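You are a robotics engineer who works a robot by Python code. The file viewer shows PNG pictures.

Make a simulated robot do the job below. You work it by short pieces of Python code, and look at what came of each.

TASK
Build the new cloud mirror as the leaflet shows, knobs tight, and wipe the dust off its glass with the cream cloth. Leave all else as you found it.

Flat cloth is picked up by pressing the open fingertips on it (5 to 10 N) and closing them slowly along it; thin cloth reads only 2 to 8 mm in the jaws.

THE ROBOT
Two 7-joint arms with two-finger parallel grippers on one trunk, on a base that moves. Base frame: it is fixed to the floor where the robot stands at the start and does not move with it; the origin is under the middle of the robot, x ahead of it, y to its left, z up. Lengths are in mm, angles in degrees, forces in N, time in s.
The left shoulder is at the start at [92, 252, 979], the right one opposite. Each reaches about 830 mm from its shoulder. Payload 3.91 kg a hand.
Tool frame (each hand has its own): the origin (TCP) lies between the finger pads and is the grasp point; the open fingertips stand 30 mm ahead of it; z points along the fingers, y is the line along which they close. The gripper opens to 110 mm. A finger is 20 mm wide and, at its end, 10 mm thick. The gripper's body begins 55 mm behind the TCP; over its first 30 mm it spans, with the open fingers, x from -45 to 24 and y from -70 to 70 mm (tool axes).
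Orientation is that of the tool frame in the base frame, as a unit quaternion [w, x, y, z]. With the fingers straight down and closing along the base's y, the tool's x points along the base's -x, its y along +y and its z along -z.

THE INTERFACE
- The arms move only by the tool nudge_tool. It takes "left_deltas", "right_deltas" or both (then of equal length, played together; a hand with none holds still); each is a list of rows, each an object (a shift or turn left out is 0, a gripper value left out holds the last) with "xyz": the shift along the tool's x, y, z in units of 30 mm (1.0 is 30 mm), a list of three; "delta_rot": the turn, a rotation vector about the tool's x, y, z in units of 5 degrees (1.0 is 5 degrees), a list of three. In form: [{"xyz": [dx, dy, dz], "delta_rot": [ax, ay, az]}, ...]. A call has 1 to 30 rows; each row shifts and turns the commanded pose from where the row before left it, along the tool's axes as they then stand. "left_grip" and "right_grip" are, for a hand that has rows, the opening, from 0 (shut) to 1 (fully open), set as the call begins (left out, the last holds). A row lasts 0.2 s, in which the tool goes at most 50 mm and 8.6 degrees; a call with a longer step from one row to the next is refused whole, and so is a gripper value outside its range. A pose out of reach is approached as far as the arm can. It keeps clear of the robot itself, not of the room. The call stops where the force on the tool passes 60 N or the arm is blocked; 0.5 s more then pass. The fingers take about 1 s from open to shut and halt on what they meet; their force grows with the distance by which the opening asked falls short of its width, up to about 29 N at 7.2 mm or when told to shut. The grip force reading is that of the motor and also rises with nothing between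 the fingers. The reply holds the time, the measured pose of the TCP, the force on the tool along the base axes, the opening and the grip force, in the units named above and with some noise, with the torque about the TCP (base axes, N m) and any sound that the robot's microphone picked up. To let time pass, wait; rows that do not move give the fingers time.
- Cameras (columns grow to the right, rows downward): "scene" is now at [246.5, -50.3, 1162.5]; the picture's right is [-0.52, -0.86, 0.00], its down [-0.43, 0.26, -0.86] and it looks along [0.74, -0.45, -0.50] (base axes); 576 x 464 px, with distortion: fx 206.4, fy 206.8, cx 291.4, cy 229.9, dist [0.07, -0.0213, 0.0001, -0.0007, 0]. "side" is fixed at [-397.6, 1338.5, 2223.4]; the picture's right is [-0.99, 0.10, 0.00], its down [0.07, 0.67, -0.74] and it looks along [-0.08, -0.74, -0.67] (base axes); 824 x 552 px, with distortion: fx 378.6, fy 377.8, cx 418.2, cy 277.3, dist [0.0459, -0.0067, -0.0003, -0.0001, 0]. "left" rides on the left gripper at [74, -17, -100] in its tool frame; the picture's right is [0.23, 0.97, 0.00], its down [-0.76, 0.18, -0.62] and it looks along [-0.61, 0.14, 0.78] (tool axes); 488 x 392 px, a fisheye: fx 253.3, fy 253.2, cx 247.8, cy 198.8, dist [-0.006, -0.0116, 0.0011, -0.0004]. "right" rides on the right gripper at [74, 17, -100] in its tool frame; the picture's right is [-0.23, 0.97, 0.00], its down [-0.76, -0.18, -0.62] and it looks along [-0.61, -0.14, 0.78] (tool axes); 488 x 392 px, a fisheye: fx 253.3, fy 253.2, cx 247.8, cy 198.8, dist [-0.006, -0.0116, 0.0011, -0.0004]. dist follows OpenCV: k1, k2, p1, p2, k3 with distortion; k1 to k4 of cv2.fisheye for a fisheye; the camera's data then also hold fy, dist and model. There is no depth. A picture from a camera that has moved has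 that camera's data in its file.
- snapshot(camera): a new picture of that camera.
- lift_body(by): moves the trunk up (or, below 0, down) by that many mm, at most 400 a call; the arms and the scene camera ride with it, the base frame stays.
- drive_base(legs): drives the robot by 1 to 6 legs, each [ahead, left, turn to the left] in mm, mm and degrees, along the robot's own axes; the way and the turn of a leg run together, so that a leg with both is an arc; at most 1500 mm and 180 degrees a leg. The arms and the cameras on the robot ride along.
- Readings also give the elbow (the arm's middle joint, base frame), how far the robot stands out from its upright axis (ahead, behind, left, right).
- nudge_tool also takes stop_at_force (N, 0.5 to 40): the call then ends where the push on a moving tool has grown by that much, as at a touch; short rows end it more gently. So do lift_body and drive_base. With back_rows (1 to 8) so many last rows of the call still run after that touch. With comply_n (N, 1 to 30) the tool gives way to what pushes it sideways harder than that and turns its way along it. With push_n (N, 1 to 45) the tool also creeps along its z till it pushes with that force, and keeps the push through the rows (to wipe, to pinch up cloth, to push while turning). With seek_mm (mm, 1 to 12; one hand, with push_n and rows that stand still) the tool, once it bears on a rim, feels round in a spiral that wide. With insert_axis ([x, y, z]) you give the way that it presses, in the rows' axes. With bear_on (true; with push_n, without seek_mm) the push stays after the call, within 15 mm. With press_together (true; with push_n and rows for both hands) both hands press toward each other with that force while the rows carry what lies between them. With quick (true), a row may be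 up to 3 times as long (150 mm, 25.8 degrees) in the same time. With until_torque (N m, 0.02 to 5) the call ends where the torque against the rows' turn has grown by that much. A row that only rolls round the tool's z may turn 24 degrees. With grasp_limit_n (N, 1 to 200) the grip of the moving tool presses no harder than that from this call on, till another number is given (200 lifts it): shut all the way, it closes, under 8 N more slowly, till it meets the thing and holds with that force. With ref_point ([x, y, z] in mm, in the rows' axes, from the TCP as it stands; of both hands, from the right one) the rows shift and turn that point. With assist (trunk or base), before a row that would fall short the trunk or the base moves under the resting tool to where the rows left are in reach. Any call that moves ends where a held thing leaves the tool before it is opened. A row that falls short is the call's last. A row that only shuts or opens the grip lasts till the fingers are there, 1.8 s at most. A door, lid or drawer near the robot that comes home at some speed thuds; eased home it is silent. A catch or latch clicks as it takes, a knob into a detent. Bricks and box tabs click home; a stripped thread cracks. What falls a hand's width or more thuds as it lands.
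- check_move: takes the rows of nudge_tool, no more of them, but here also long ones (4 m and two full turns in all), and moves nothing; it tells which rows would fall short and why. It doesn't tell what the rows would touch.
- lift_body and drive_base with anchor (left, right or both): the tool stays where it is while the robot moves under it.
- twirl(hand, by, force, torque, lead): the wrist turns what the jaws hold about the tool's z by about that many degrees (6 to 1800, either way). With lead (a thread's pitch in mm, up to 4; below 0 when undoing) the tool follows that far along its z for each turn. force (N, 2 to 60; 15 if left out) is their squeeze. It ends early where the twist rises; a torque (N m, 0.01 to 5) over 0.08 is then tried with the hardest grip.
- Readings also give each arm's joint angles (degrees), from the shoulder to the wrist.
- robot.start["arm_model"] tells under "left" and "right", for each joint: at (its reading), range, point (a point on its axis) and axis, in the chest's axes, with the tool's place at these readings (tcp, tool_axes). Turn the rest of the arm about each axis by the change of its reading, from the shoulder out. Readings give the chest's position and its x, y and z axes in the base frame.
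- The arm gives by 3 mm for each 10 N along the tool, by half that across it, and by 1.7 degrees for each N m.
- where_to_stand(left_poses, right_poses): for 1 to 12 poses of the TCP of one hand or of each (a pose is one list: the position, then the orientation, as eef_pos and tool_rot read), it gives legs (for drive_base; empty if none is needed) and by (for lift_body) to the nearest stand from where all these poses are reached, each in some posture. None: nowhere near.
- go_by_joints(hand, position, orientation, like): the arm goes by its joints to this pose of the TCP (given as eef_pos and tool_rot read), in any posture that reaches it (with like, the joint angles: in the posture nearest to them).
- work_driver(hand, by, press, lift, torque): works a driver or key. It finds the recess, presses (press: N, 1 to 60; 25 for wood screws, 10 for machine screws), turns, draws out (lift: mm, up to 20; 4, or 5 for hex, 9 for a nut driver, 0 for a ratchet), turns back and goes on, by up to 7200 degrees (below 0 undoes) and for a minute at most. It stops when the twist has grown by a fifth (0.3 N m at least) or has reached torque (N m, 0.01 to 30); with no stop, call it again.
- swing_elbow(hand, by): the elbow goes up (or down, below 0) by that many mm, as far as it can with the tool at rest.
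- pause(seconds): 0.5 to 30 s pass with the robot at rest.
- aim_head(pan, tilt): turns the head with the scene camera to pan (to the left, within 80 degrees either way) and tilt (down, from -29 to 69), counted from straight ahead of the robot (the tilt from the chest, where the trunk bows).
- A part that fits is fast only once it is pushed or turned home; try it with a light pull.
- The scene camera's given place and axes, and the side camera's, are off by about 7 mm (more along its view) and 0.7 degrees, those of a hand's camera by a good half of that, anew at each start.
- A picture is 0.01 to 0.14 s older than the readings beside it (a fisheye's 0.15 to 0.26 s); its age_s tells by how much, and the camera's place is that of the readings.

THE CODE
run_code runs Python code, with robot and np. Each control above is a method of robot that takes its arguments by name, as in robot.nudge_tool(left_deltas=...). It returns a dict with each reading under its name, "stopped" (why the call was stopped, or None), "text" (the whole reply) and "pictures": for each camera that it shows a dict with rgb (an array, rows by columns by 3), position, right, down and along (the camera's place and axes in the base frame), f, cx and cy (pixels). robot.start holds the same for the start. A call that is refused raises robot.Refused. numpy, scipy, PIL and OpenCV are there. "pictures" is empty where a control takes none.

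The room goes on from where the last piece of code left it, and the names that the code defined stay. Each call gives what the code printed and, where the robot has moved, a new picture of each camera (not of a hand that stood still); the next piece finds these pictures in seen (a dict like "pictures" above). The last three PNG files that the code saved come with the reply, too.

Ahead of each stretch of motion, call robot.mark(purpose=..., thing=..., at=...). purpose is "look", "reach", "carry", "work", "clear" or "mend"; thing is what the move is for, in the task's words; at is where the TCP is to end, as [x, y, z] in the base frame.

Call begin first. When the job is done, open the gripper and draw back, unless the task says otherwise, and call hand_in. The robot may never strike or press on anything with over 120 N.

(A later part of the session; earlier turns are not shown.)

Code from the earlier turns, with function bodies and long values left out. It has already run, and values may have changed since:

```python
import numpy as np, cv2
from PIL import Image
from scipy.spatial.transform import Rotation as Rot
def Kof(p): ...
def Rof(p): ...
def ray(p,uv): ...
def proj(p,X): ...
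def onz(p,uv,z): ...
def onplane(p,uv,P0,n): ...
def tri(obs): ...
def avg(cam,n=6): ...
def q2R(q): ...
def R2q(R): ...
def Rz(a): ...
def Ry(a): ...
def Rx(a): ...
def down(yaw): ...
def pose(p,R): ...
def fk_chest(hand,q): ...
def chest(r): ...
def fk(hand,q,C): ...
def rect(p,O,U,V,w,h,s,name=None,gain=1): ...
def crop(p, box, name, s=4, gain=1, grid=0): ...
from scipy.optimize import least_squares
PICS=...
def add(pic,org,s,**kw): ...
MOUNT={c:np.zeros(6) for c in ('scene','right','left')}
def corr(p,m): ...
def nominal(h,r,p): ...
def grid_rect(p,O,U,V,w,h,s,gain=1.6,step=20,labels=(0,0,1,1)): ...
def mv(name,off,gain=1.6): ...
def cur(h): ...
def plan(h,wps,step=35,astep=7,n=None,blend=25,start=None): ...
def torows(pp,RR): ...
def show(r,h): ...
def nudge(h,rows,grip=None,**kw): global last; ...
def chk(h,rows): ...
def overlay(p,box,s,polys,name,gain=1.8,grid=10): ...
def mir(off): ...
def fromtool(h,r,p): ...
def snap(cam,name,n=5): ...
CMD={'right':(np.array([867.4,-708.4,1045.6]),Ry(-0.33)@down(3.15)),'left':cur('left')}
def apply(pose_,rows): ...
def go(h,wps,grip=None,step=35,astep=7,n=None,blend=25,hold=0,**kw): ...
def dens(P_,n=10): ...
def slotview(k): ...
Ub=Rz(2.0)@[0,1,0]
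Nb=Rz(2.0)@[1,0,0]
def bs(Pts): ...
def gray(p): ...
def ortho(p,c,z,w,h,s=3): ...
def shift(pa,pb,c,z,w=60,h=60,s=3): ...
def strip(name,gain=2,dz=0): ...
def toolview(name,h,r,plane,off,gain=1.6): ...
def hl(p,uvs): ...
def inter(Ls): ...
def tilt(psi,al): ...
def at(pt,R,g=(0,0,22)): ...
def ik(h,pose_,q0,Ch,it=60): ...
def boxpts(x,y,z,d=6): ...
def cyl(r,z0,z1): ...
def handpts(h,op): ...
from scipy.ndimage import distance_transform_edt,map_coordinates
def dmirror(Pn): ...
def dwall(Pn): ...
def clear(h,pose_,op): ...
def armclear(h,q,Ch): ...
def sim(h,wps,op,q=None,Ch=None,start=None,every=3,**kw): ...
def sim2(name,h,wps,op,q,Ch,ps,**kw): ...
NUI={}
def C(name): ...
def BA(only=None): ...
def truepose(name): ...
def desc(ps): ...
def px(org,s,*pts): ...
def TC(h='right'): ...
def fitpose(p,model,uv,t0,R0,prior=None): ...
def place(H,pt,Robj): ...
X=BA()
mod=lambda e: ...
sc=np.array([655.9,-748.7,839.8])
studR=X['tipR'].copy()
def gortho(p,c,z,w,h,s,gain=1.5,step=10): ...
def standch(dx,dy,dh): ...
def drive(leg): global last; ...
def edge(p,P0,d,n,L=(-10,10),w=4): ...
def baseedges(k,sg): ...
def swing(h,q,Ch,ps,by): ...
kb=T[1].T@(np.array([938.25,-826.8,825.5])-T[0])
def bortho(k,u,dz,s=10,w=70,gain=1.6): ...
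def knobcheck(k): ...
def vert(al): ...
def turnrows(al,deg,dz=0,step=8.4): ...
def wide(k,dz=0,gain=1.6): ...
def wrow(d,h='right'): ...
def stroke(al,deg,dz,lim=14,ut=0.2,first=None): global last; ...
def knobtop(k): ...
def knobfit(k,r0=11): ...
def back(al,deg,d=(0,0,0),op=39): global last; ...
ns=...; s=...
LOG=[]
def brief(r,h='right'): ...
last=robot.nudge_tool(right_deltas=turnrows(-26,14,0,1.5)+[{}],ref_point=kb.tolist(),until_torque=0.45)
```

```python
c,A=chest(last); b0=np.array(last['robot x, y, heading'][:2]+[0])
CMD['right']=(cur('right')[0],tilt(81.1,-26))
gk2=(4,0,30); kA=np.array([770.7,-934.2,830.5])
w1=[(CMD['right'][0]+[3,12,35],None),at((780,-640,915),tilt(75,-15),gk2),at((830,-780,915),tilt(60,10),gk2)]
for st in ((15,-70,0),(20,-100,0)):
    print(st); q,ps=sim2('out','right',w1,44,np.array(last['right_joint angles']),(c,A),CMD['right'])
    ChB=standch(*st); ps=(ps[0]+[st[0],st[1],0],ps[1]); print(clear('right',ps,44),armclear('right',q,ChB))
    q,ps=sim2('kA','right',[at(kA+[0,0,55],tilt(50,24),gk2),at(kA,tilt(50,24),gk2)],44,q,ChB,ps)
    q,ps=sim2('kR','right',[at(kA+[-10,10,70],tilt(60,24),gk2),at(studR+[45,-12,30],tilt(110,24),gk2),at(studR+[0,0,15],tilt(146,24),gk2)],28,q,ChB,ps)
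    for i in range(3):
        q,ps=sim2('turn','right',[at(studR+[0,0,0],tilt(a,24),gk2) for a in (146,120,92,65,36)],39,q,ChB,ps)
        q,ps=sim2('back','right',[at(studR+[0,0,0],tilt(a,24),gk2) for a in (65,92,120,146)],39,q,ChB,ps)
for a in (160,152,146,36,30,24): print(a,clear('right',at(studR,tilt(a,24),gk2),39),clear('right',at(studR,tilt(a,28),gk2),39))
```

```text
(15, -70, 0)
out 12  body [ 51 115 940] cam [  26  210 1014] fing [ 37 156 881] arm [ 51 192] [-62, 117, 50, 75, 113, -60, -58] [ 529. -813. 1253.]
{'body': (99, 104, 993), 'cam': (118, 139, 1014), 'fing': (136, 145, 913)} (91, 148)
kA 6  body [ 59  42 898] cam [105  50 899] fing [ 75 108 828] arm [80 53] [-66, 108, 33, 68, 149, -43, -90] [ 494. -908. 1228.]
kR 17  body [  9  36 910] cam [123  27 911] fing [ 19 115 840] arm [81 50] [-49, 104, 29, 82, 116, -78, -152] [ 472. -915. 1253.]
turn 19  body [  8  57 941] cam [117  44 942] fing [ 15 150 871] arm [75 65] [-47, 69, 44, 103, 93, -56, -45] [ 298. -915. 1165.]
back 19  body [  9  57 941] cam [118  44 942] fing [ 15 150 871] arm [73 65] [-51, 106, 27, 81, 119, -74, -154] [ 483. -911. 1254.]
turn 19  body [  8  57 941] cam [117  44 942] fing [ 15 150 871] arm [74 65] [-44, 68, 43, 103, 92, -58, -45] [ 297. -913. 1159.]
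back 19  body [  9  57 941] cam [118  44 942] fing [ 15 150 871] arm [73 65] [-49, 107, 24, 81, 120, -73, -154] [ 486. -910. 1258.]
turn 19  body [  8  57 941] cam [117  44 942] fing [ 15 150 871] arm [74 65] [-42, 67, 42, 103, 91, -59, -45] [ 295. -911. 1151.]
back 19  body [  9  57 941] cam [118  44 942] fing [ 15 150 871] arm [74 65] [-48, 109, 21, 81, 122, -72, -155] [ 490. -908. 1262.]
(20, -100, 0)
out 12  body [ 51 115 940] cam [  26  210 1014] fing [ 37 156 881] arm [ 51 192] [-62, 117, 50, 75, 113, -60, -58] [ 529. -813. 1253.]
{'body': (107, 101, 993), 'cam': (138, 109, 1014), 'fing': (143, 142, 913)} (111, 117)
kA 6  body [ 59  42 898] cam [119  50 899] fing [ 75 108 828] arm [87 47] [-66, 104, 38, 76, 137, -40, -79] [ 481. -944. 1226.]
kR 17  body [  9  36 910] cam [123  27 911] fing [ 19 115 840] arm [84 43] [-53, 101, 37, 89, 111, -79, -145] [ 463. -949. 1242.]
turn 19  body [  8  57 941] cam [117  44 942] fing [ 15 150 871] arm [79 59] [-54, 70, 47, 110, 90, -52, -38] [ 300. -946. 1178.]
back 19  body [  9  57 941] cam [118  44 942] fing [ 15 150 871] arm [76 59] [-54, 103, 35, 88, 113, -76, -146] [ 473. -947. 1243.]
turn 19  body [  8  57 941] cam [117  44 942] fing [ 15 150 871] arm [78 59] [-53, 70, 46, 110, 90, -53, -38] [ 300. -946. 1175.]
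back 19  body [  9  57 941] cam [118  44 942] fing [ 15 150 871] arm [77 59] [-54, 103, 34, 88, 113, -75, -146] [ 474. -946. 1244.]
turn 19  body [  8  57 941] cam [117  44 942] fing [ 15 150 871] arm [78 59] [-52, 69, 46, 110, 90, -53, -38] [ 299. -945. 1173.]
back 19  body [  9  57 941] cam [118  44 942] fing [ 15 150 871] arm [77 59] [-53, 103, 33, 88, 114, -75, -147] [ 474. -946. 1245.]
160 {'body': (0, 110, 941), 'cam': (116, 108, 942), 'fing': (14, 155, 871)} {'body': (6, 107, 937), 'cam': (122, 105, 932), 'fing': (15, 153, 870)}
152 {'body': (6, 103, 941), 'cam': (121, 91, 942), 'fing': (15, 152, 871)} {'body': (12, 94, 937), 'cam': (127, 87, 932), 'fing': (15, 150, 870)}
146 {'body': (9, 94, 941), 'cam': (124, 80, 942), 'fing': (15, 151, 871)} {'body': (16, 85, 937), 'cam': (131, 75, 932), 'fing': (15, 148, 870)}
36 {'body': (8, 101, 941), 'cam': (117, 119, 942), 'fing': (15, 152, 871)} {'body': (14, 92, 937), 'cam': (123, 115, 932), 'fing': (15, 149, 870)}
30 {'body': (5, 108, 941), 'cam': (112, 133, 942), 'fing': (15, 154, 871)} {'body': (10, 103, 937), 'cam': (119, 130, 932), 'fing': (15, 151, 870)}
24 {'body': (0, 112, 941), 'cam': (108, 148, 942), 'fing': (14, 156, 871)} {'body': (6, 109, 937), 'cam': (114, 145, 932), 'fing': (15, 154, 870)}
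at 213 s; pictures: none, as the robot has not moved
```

```python
robot.mark(purpose='clear',thing='left knob',at=w1[0][0].round().tolist())
nudge('right',[{}],grip=44)
RK=tilt(48,28)
robot.mark(purpose='reach',thing='second knob',at=at(kA,RK,gk2)[0].round().tolist())
go('right',w1)
snap('scene','S30');snap('right','R30')
drive([20,-95,0])
go('right',[at(kA+[3,3,60],RK,gk2),at(kA+[0,0,32],RK,gk2)],step=30,hold=1)
p=snap('right','R31');snap('scene','S31')
print(desc(CMD['right']),desc(cur('right')),armclear('right',last['right_joint angles'],chest(last)))
Image.fromarray(gortho(p,(771,-934),846,70,70,10)).save('a.png')
Image.fromarray(np.vstack([wide('S30'),wide('S31')])).save('b.png')
```

```text
right t 213.8 stop: None pos [652.4, -589.8, 897.9] yaw 80.6 z [-0.078, -0.427, -0.901] F [0.7, -0.3, -0.3] T [-0.02, 0.0, -0.04] open 44.0 gf 0.1
   q [-61.6, 138.3, 38.5, 125.3, 74.9, -75.7, 3.3] elbow [617.2, -733.7, 1273.5]
   ! right joints allow a turn about the tool's z of: [170.0, -170.0]
right t 216.7 stop: None pos [827.5, -787.6, 942.7] yaw 59.3 z [0.083, 0.155, -0.984] F [-0.6, -0.8, -0.2] T [0.03, 0.01, -0.01] open 44.0 gf 0.0
   q [-56.6, 119.5, 38.8, 74.2, 121.0, -55.7, -60.7] elbow [535.3, -808.6, 1268.3]
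   ! right joints allow a turn about the tool's z of: [250.0, -110.0]
base [ 351.7 -367.7    0.2] None
right t 218.8 stop: None pos [848.0, -878.6, 942.7] yaw 59.3 z [0.083, 0.153, -0.985] F [-0.5, 0.3, 0.2] T [-0.02, 0.0, 0.01] open 44.0 gf 0.1
   q [-56.6, 119.5, 38.8, 74.4, 120.9, -55.6, -60.5] elbow [559.1, -900.6, 1269.8]
right t 220.5 stop: None pos [763.0, -943.4, 889.9] yaw 47.8 z [0.318, 0.349, -0.881] F [0.1, 0.3, 0.5] T [-0.02, 0.02, 0.02] open 44.0 gf 0.1
   q [-56.9, 100.1, 33.0, 78.0, 138.3, -42.8, -79.6] elbow [457.1, -947.7, 1235.2]
   ! right joints allow a turn about the tool's z of: [260.0, -90.0]
([763.6, -942.0, 890.9], 'yaw 48.00', 'tilt 28.00', 'roll 0.00') ([763.0, -943.4, 889.9], 'yaw 47.77', 'tilt 28.19', 'roll -0.08') (102, 42)
at 221 s; pictures: scene, right, left, side, a.png, b.png
```

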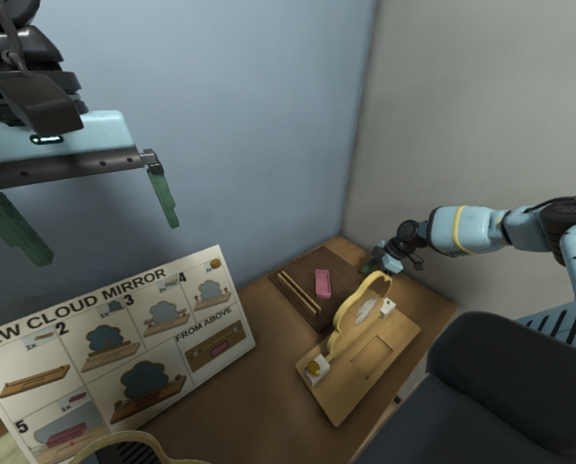

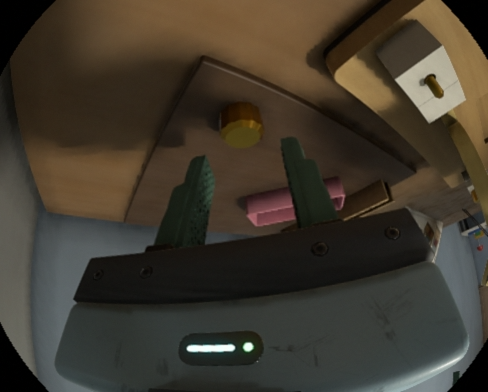

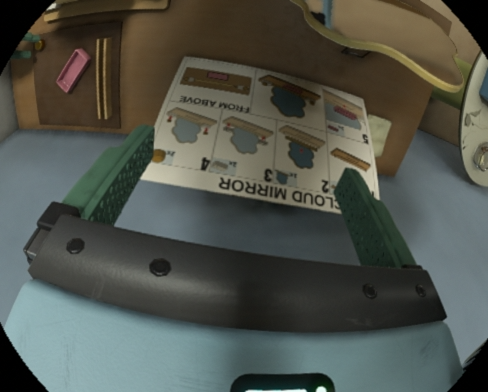

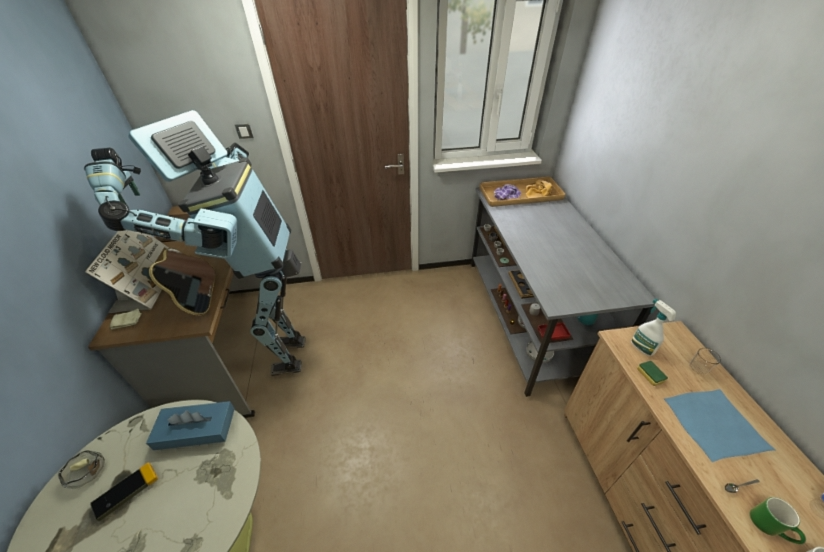

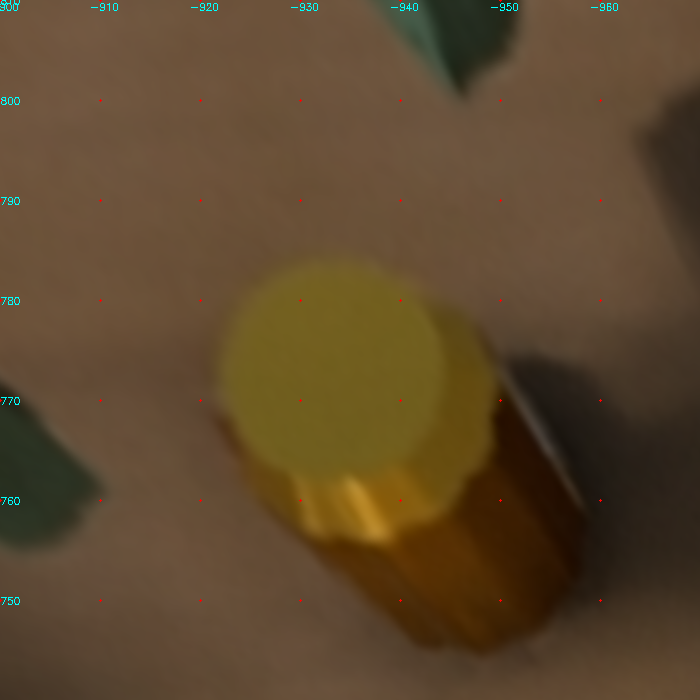

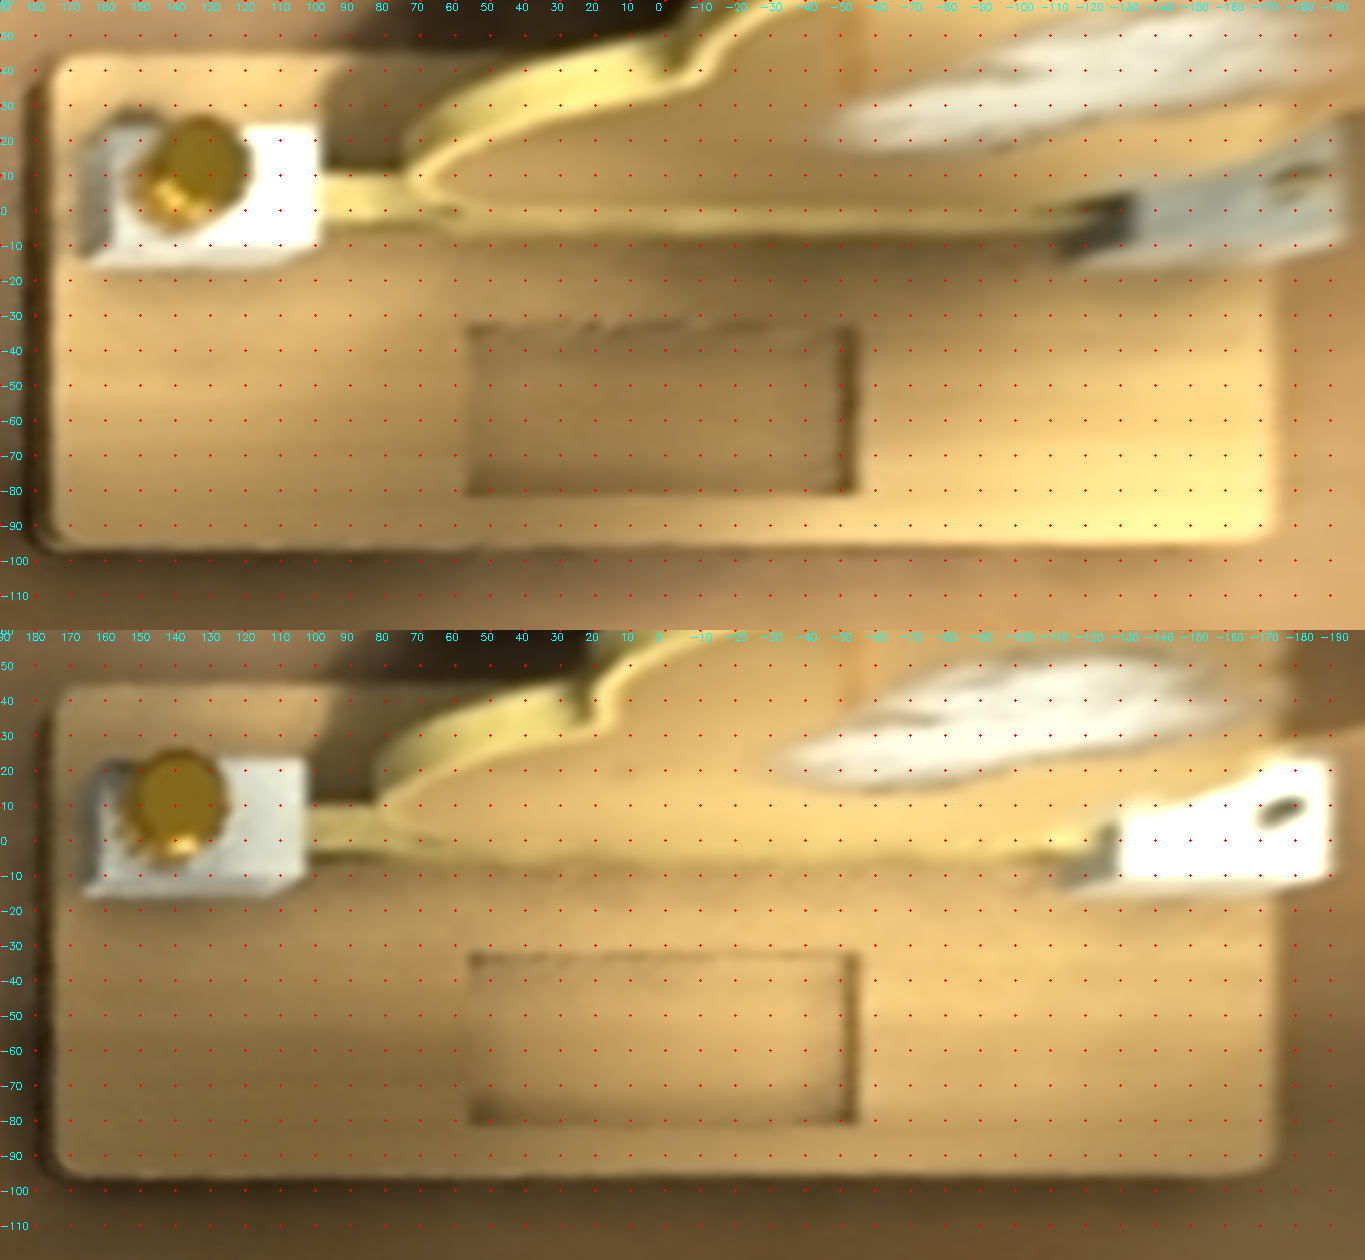

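```python
a=crop(p,(185,45,285,160),None,7,2,10);b=crop(p,(375,15,475,130),None,7,1.6,10)
Image.fromarray(np.hstack([a,b])).save('a.png');crop(p,(235,165,365,235),'b.png',8,2,10);
```

```text
at 221 s; pictures: a.png, b.png
```

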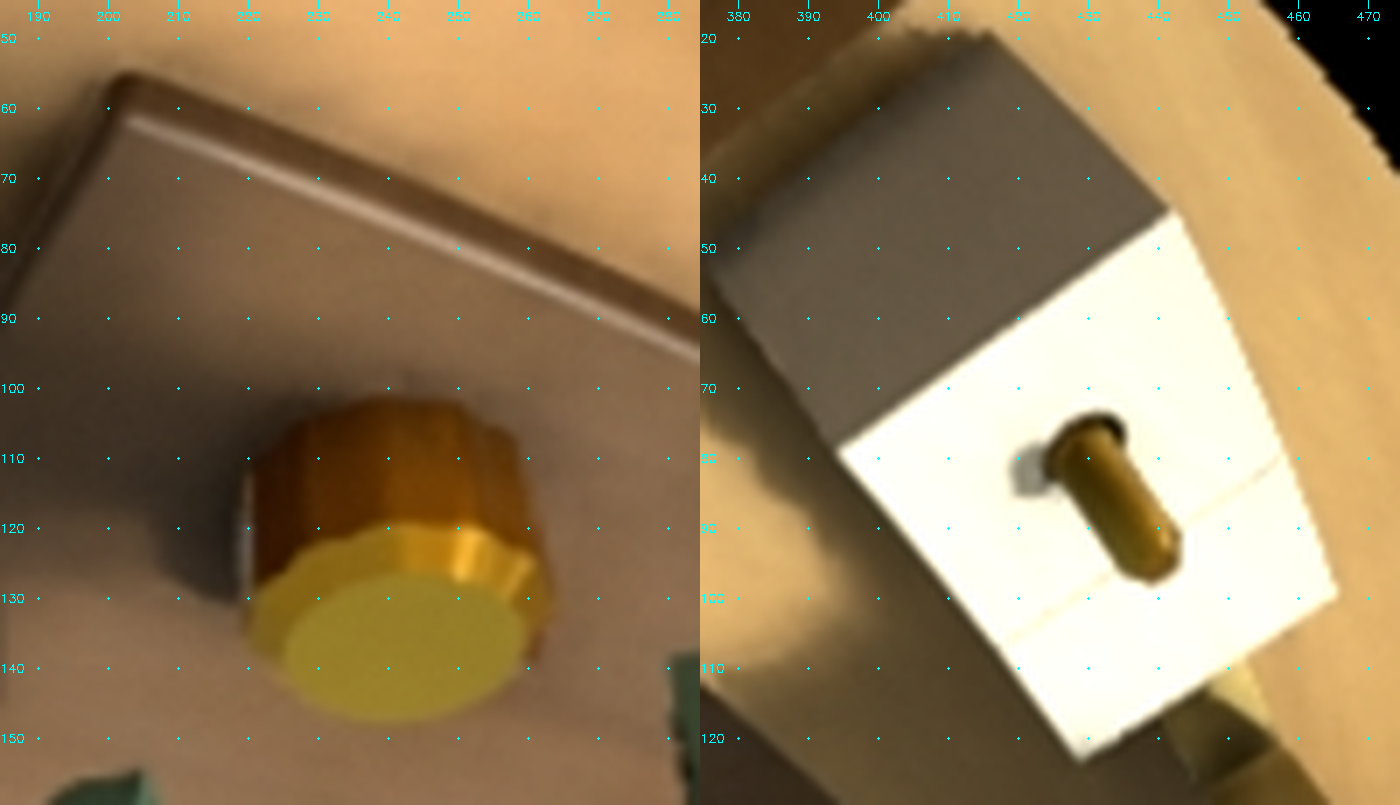

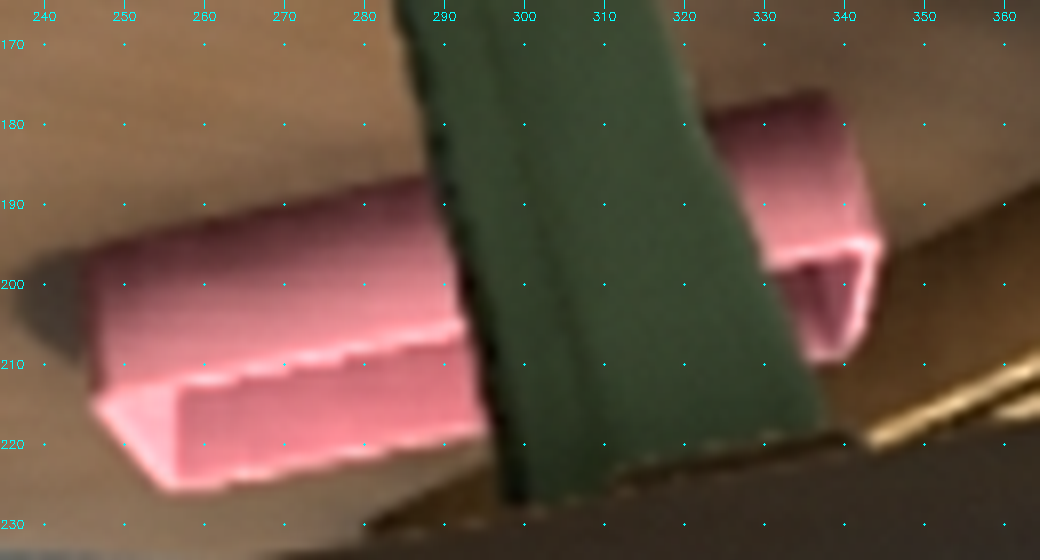

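```python
def locate(name,Xs,uvs,sig=None):
    cam,p0=PICS[name]; Xs=np.array(Xs,float); uvs=np.array(uvs,float); sig=np.ones(len(Xs))*.7 if sig is None else np.array(sig)
    s=least_squares(lambda x:np.r_[((proj(corr(p0,MOUNT[cam]+x),Xs)-uvs)/sig[:,None]).ravel(),x/[1.5,1.5,1.5,.15,.15,.15]],np.zeros(6))
    NUI[name]=s.x; print('shift',Rof(p0)@s.x[:3],s.x[3:].round(2).tolist(),'res',(proj(C(name),Xs)-uvs).round(1).tolist()); return truepose(name)
T=locate('R31',[X['kA'],X['matFR'],X['tipR'],X['d4'],X['d1']],np.vstack([px((185,45),7,(406,649),(119,116)),px((375,15),7,(452,560)),px((235,165),8,(90,402),(885,240))]),[.7,.8,1.2,1,1])
CMD['right']=(T[0],RK)
go('right',[at(kA,RK,gk2)],step=12)
nudge('right',[{}],grip=0)
p=snap('right','R32')
crop(p,(185,85,305,215),'a.png',8,2,10);
```

```text
shift [-0.7  0.7 -1.9] [0.03, -0.03, -0.03] res [[-0.5, 0.9], [1.1, -0.5], [-0.3, -1.1], [-0.5, -0.0], [-0.2, -1.1]]
right t 221.6 stop: None pos [764.5, -944.1, 859.1] yaw 47.8 z [0.317, 0.348, -0.882] F [-0.7, -0.8, -0.9] T [0.0, -0.02, 0.0] open 44.0 gf 0.0
   q [-65.9, 103.7, 35.5, 74.3, 147.0, -39.4, -86.7] elbow [478.7, -941.1, 1225.1]
   ! right joints allow a turn about the tool's z of: [270.0, -80.0]
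right t 222.1 stop: None pos [764.4, -944.1, 859.0] yaw 47.8 z [0.318, 0.349, -0.881] F [-0.5, -0.1, -1.0] T [0.0, -0.04, 0.0] open 27.2 gf 29.0
   q [-65.8, 103.6, 35.4, 74.3, 146.9, -39.3, -86.7] elbow [478.7, -941.1, 1225.1]
   ! right joints allow a turn about the tool's z of: [270.0, -80.0]
at 222 s; pictures: scene, right, side, a.png
```

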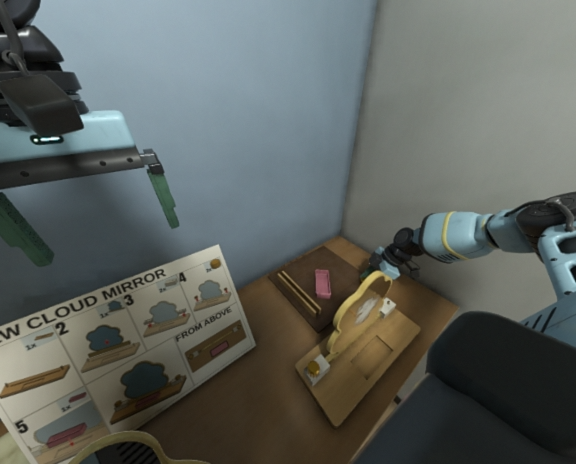

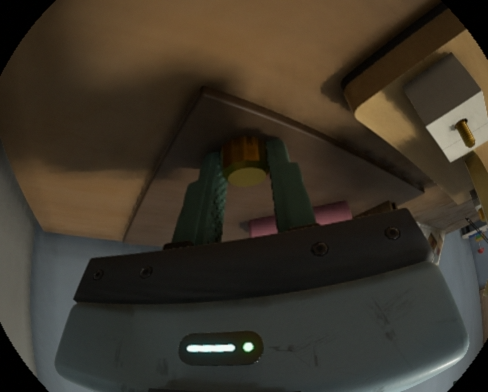

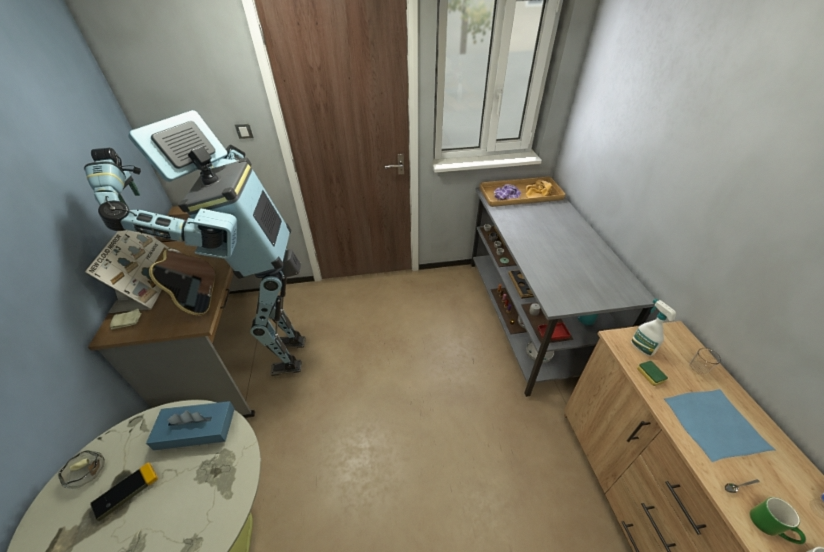

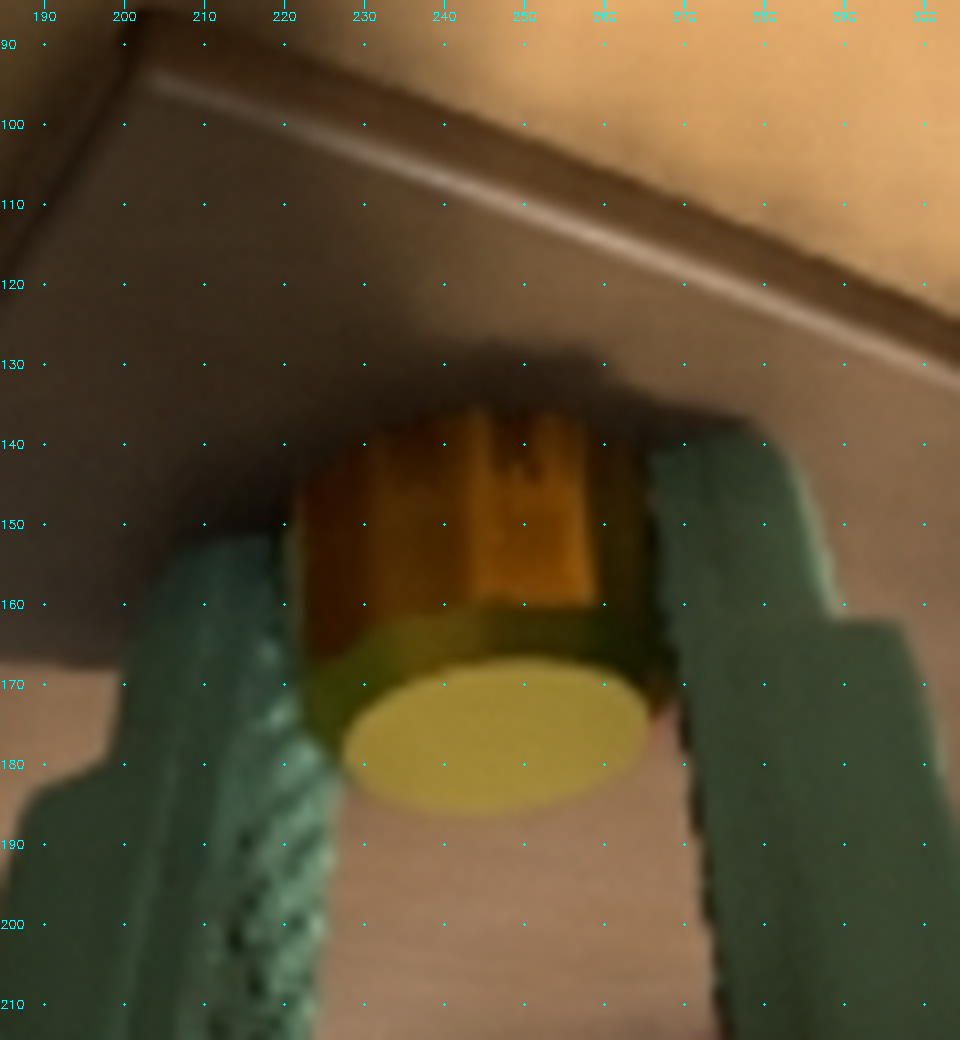

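```python
def circfit(p,c0,Ux,Uy,r0=11,w=1.6):
    g=gray(p); pts=[]; rr=np.linspace(r0-w,r0+w,65)
    for a in np.linspace(0,2*np.pi,90,endpoint=False):
        uv=proj(p,c0+np.outer(rr,Ux*np.cos(a)+Uy*np.sin(a))); v=np.abs(np.gradient(map_coordinates(g,[uv[:,1],uv[:,0]],order=3))); i=v.argmax()
        if 3<i<61: pts.append((rr[i]*np.cos(a),rr[i]*np.sin(a)))
    pts=np.array(pts); s=least_squares(lambda x:np.hypot(*(pts-x[:2]).T)-x[2],[0,0,r0],loss='cauchy',f_scale=.15); return c0+s.x[0]*Ux+s.x[1]*Uy,round(s.x[2],2)
ex,ey=np.eye(3)[:2]
print('R31',circfit(C('R31'),onz(C('R31'),px((185,45),7,(406,649))[0],846),ex,ey))
uvk=px((185,85),8,(496,738))[0]; T=truepose('R32'); print(desc(T),desc(CMD['right']))
for z in (845,846,847):
    c_,r_=circfit(p,onz(p,uvk,z),ex,ey); print(z,c_,r_,T[1].T@(c_-[0,0,20]-T[0]))
print('mat',onz(p,px((185,85),8,(140,75))[0],825.1),onz(C('R31'),px((185,45),7,(119,116))[0],825.1))
print('expected',np.array(gk2)+tilt(0,28).T@[0,0,-4.5])
```

```text
R31 (array([ 770.1, -934.2,  846. ]), np.float64(10.98))
([764.4, -944.1, 859.0], 'yaw 47.77', 'tilt 28.19', 'roll -0.08') ([763.6, -942.0, 858.9], 'yaw 48.00', 'tilt 28.00', 'roll 0.00')
845 [ 773.8 -934.9  845. ] 11.24 [ 4.5 -0.7 36.2]
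846 [ 772.4 -936.   846. ] 11.08 [ 5.6 -0.4 34.4]
847 [ 770.9 -937.2  847. ] 10.93 [ 6.7 -0.1 32.7]
mat [ 745.1 -978.8  825.1] [ 743.8 -977.5  825.1]
expected [ 6.1  0.  34. ]
at 222 s; pictures: none, as the robot has not moved
```

```python
kb=np.array([6.0,-0.3,33.7]); RR=tilt(147,28); studR=sc+Nb*0.2-Ub*151.6+[0,0,33.3]
w=[at((768,-928,885),tilt(60,28),kb),at(studR+[45,-16,25],tilt(112,28),kb),at(studR+[6,-6,20],tilt(142,28),kb),at(studR+[0,0,8],RR,kb)]
sim2('kR','right',w,28,np.array(last['right_joint angles']),chest(last),CMD['right'])
robot.mark(purpose='carry',thing='second knob',at=at(studR,RR,kb)[0].round().tolist())
go('right',w,step=28,hold=1)
p=snap('right','R33')
print(desc(CMD['right']),desc(cur('right')))
crop(p,(185,70,315,195),'a.png',9,2,10);
```

```text
kR 17  body [ 14  17 906] cam [127  16 901] fing [ 20 111 839] arm [84 31] [-54, 105, 34, 83, 117, -80, -150] [ 485. -938. 1247.]
right t 225.9 stop: None pos [670.1, -906.9, 915.0] yaw 147.0 z [-0.391, 0.259, -0.883] F [-0.5, 0.0, -1.0] T [-0.03, -0.02, -0.03] open 27.2 gf 29.0
   q [-50.9, 106.8, 28.7, 83.3, 119.7, -78.5, -151.8] elbow [492.3, -936.2, 1255.1]
   ! right joints allow a turn about the tool's z of: [350.0, -20.0]
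([670.1, -906.2, 913.7], 'yaw 147.00', 'tilt 28.00', 'roll 0.00') ([670.1, -906.9, 915.0], 'yaw 146.98', 'tilt 27.98', 'roll -0.29')
at 226 s; pictures: scene, right, side, a.png
```

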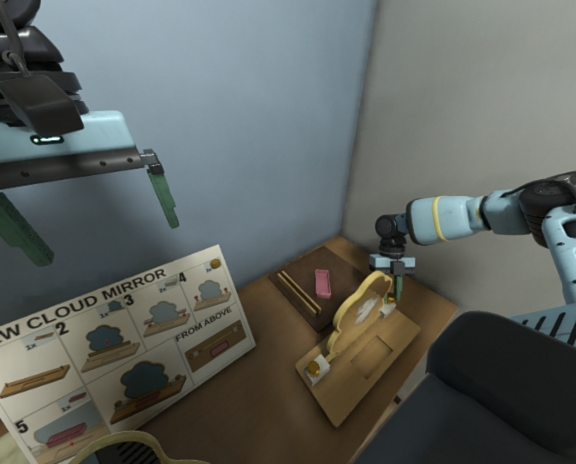

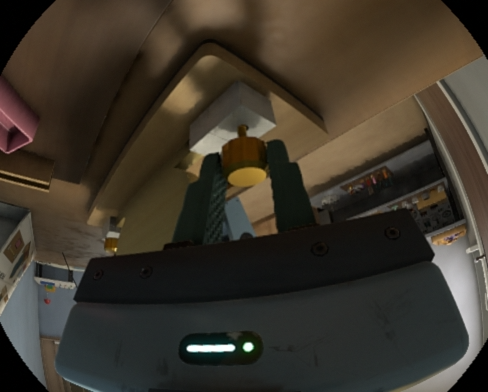

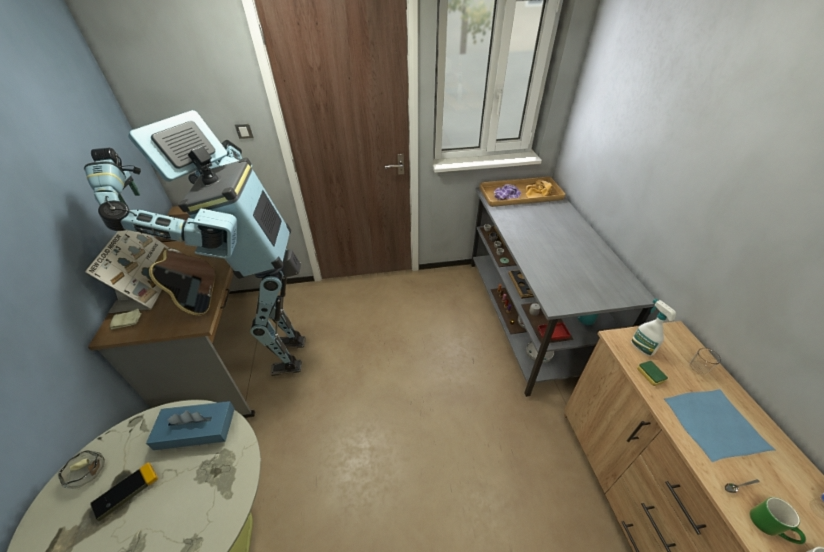

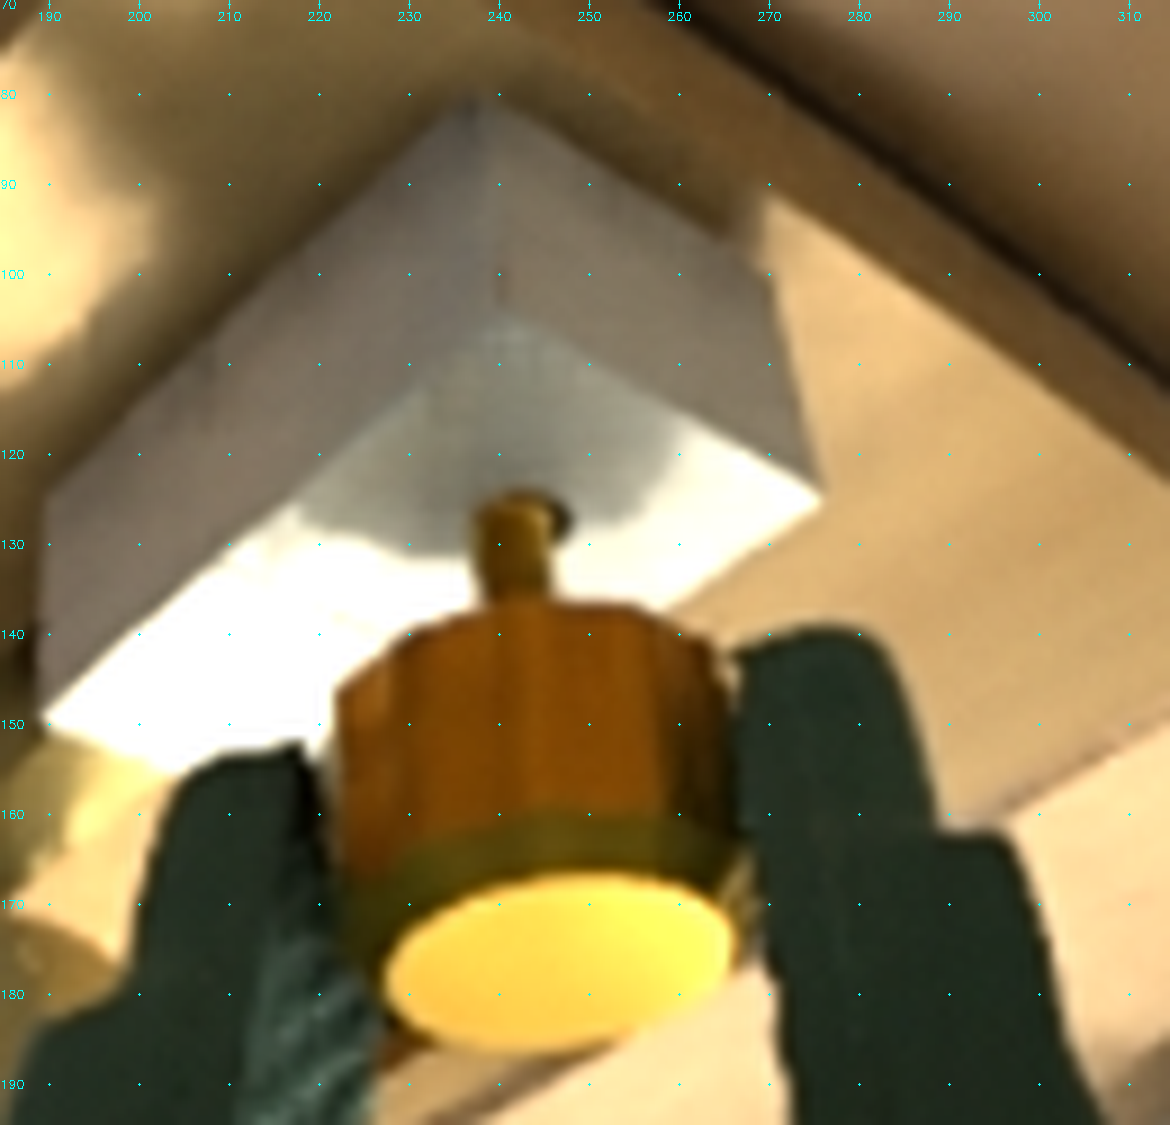

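```python
CM=np.array([(0,0,24),(-15.9,-16,24),(-15.9,16,24),(41,-16,24),(-15.9,-16,0),(41,-16,0),(-15.9,16,0),(41,16,24)],float)
uv=px((185,70),9,(522,517),(500,313),(824,500),(38,718),(475,92),(42,497),(768,268))
t_,R_=fitpose(p,CM[:7],uv,sc-Ub*151.6,Rz(92),[2,2,2,.3,.3,1]); T=truepose('R33')
print('clamp',bs(t_),'knob',bs(T[0]+T[1]@kb))
uv31=px((375,15),7,(385,448),(137,452),(476,208),(381,763),(293,32),(640,594))
t31,R31_=fitpose(C('R31'),CM[[0,1,2,3,6,7]],uv31,sc-Ub*151.6,Rz(92),[2,2,2,.3,.3,1]); print(bs(t31))
def vplane(p,uv_,t): 
    d=ray(p,uv_); n=np.array([-d[1],d[0]]);n/=np.linalg.norm(n); return n,n@(p['position']-t)[:2]
A_=[vplane(p,px((185,70),9,(514,570))[0],t_),vplane(C('R31'),px((375,15),7,(428,523))[0],t31)]
off=np.linalg.solve([a[0] for a in A_],[a[1] for a in A_]); print('stud in hole',off,A_)
c_,r_=circfit(p,T[0]+T[1]@kb+[0,0,20],ex,ey); print(bs(c_),r_)
```

```text
fit [-3.32, 1.1, -1.83, -0.26, 0.4, 0.12] res [-0.2, 0.5, 0.3, -0.4, -0.3, -0.6, -0.1, 0.3, -0.1, -0.6, 0.2, 0.2, 0.3, 0.7]
clamp [  -3.3 -150.4   -1.8] knob [   0.3 -152.2   42.6]
fit [-0.7, 1.55, -1.38, 0.15, -0.07, 0.02] res [0.0, -0.1, 0.5, -0.1, -0.1, 0.5, 0.2, -0.2, -0.6, -0.7, -0.2, 0.6]
[  -0.6 -150.    -1.4]
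stud in hole [0.7 0.6] [(array([-0.7, -0.8]), np.float64(-0.9075901213167102)), (array([-1. , -0.1]), np.float64(-0.7930268294762961))]
[   0.2 -152.3   62.6] 11.15
at 226 s; pictures: none, as the robot has not moved
```

```python
Image.fromarray(grid_rect(p,sc+Ub*190+Nb*120,-Ub,-Nb,390,230,3.8,2.2,10,(190,120,-1,-1))).save('a.png')
crop(p,(0,60,135,265),'b.png',6,3,10);crop(p,(265,120,345,200),'c.png',10,2.2,10)
print('back',[round(45+edge(p,sc+Nb*45+Ub*u,Ub,Nb,w=6),1) for u in (-150,-110,-60,0,60)],'end',[round(174+edge(p,sc+Nb*n_-Ub*174,Nb,-Ub,w=6),1) for n_ in (20,-30,-60,-75)],'front',[round(-95+edge(p,sc-Nb*95+Ub*u,Ub,Nb,w=7),1) for u in (-155,-135)],bs(p['position']))
```

```text
back [np.float64(43.2), np.float64(43.4), np.float64(48.6), np.float64(48.8), np.float64(48.8)] end [np.float64(180.0), np.float64(173.7), np.float64(173.6), np.float64(173.6)] front [np.float64(-100.8), np.float64(-101.3)] [  92.1 -239.2  132. ]
at 226 s; pictures: a.png, b.png, c.png
```

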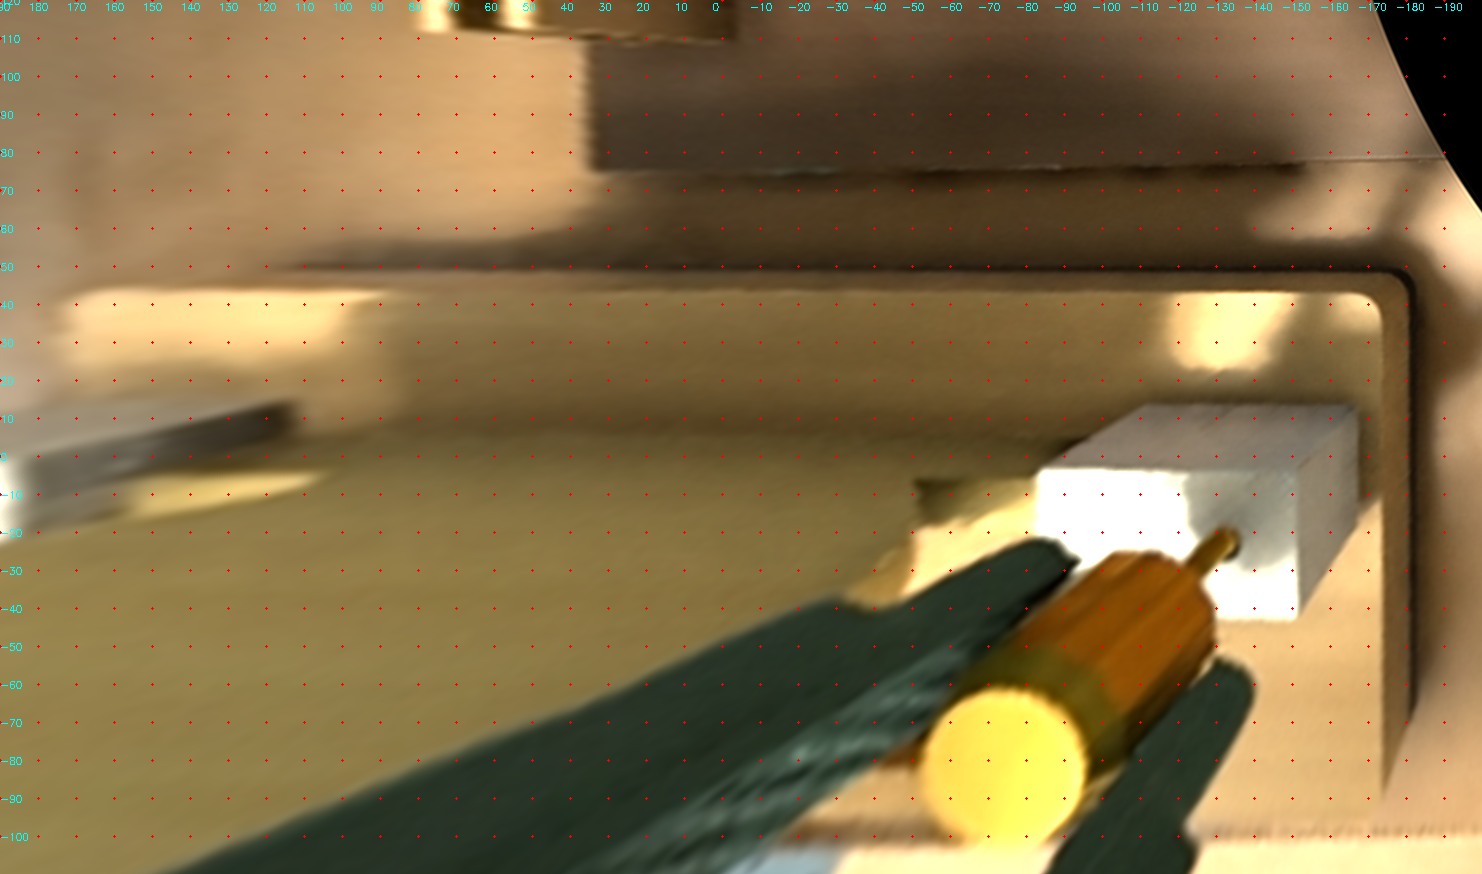

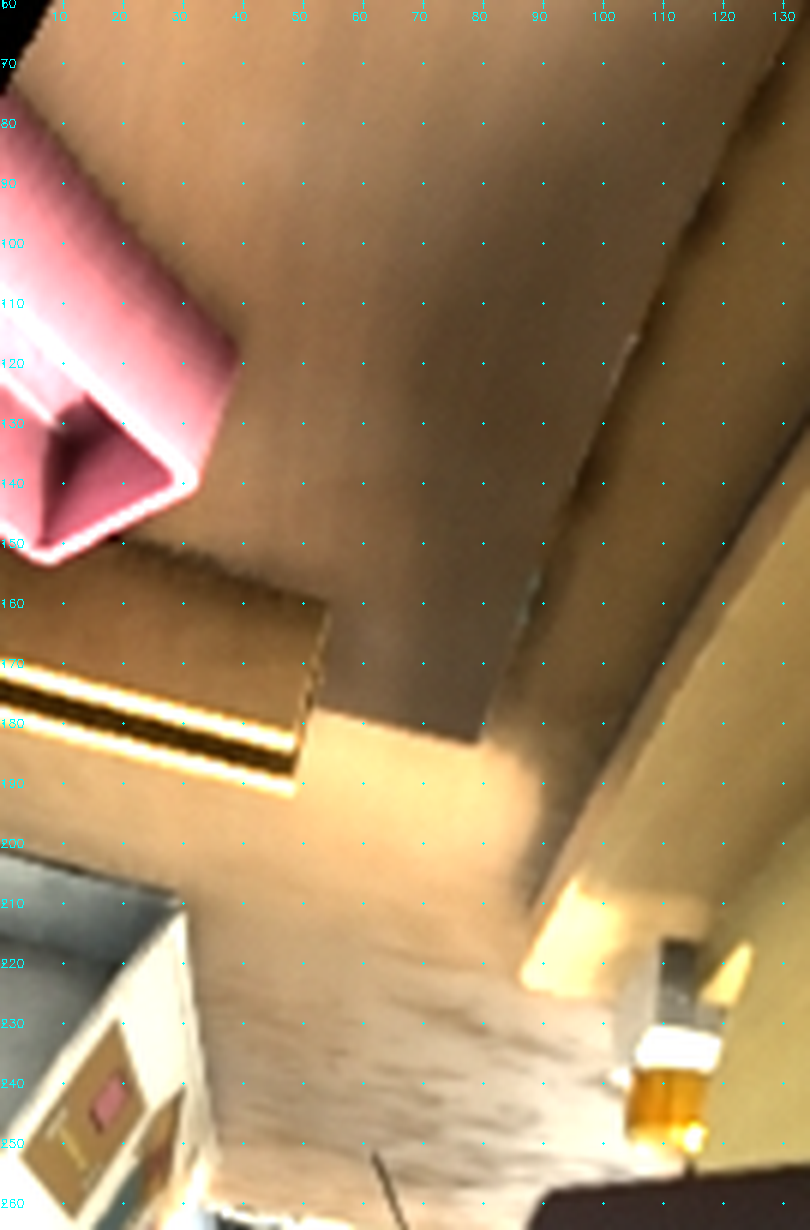

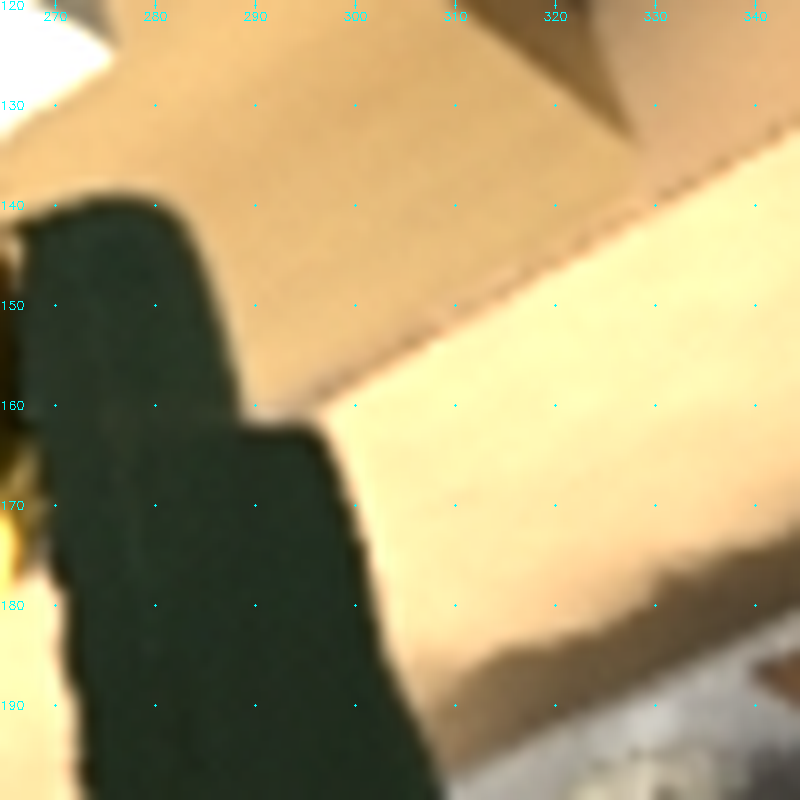

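```python
axR=studR-2.0*Nb+1.2*Ub
robot.mark(purpose='work',thing='second knob onto the right stud',at=at(axR+[0,0,-9],RR,kb)[0].round().tolist())
go('right',[at(axR+[0,0,3],RR,kb),at(axR+[0,0,-10],RR,kb)],n=12,blend=0.3,stop_at_force=5)
p=snap('right','R34');T=truepose('R34');print(bs(T[0]+T[1]@kb))
print('back',[round(45+edge(p,sc+Nb*45+Ub*u,Ub,Nb,w=3),1) for u in (-150,-130,-110)],'end',[round(174+edge(p,sc+Nb*n_-Ub*174,Nb,-Ub,w=3),1) for n_ in (-30,-60,-75)],bs(p['position']))
crop(p,(185,70,315,195),'a.png',8,2,10);
```

```text
right t 228.7 stop: stopped in row 11 (right hand): the force on the tool changed by as much as was asked; the commanded pose now lies on the row's line, as far along as the tool got pos [669.7, -905.8, 902.0] yaw 146.9 z [-0.392, 0.26, -0.882] F [-0.9, -0.1, 1.1] T [0.01, 0.04, -0.05] open 27.2 gf 29.1
   q [-53.5, 107.8, 28.8, 82.5, 120.7, -76.2, -152.6] elbow [494.9, -931.5, 1251.4]
   ! right joints allow a turn about the tool's z of: [350.0, -20.0]
   ! stopped in row 11 (right hand): the force on the tool changed by as much as was asked; the commanded pose now lies on the row's line, as far along as the tool got
[  -0.1 -151.1   29.6]
back [np.float64(43.8), np.float64(43.9), np.float64(44.0)] end [np.float64(173.0), np.float64(173.0), np.float64(173.0)] [  91.7 -238.2  118.8]
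at 229 s; pictures: scene, right, side, a.png
```

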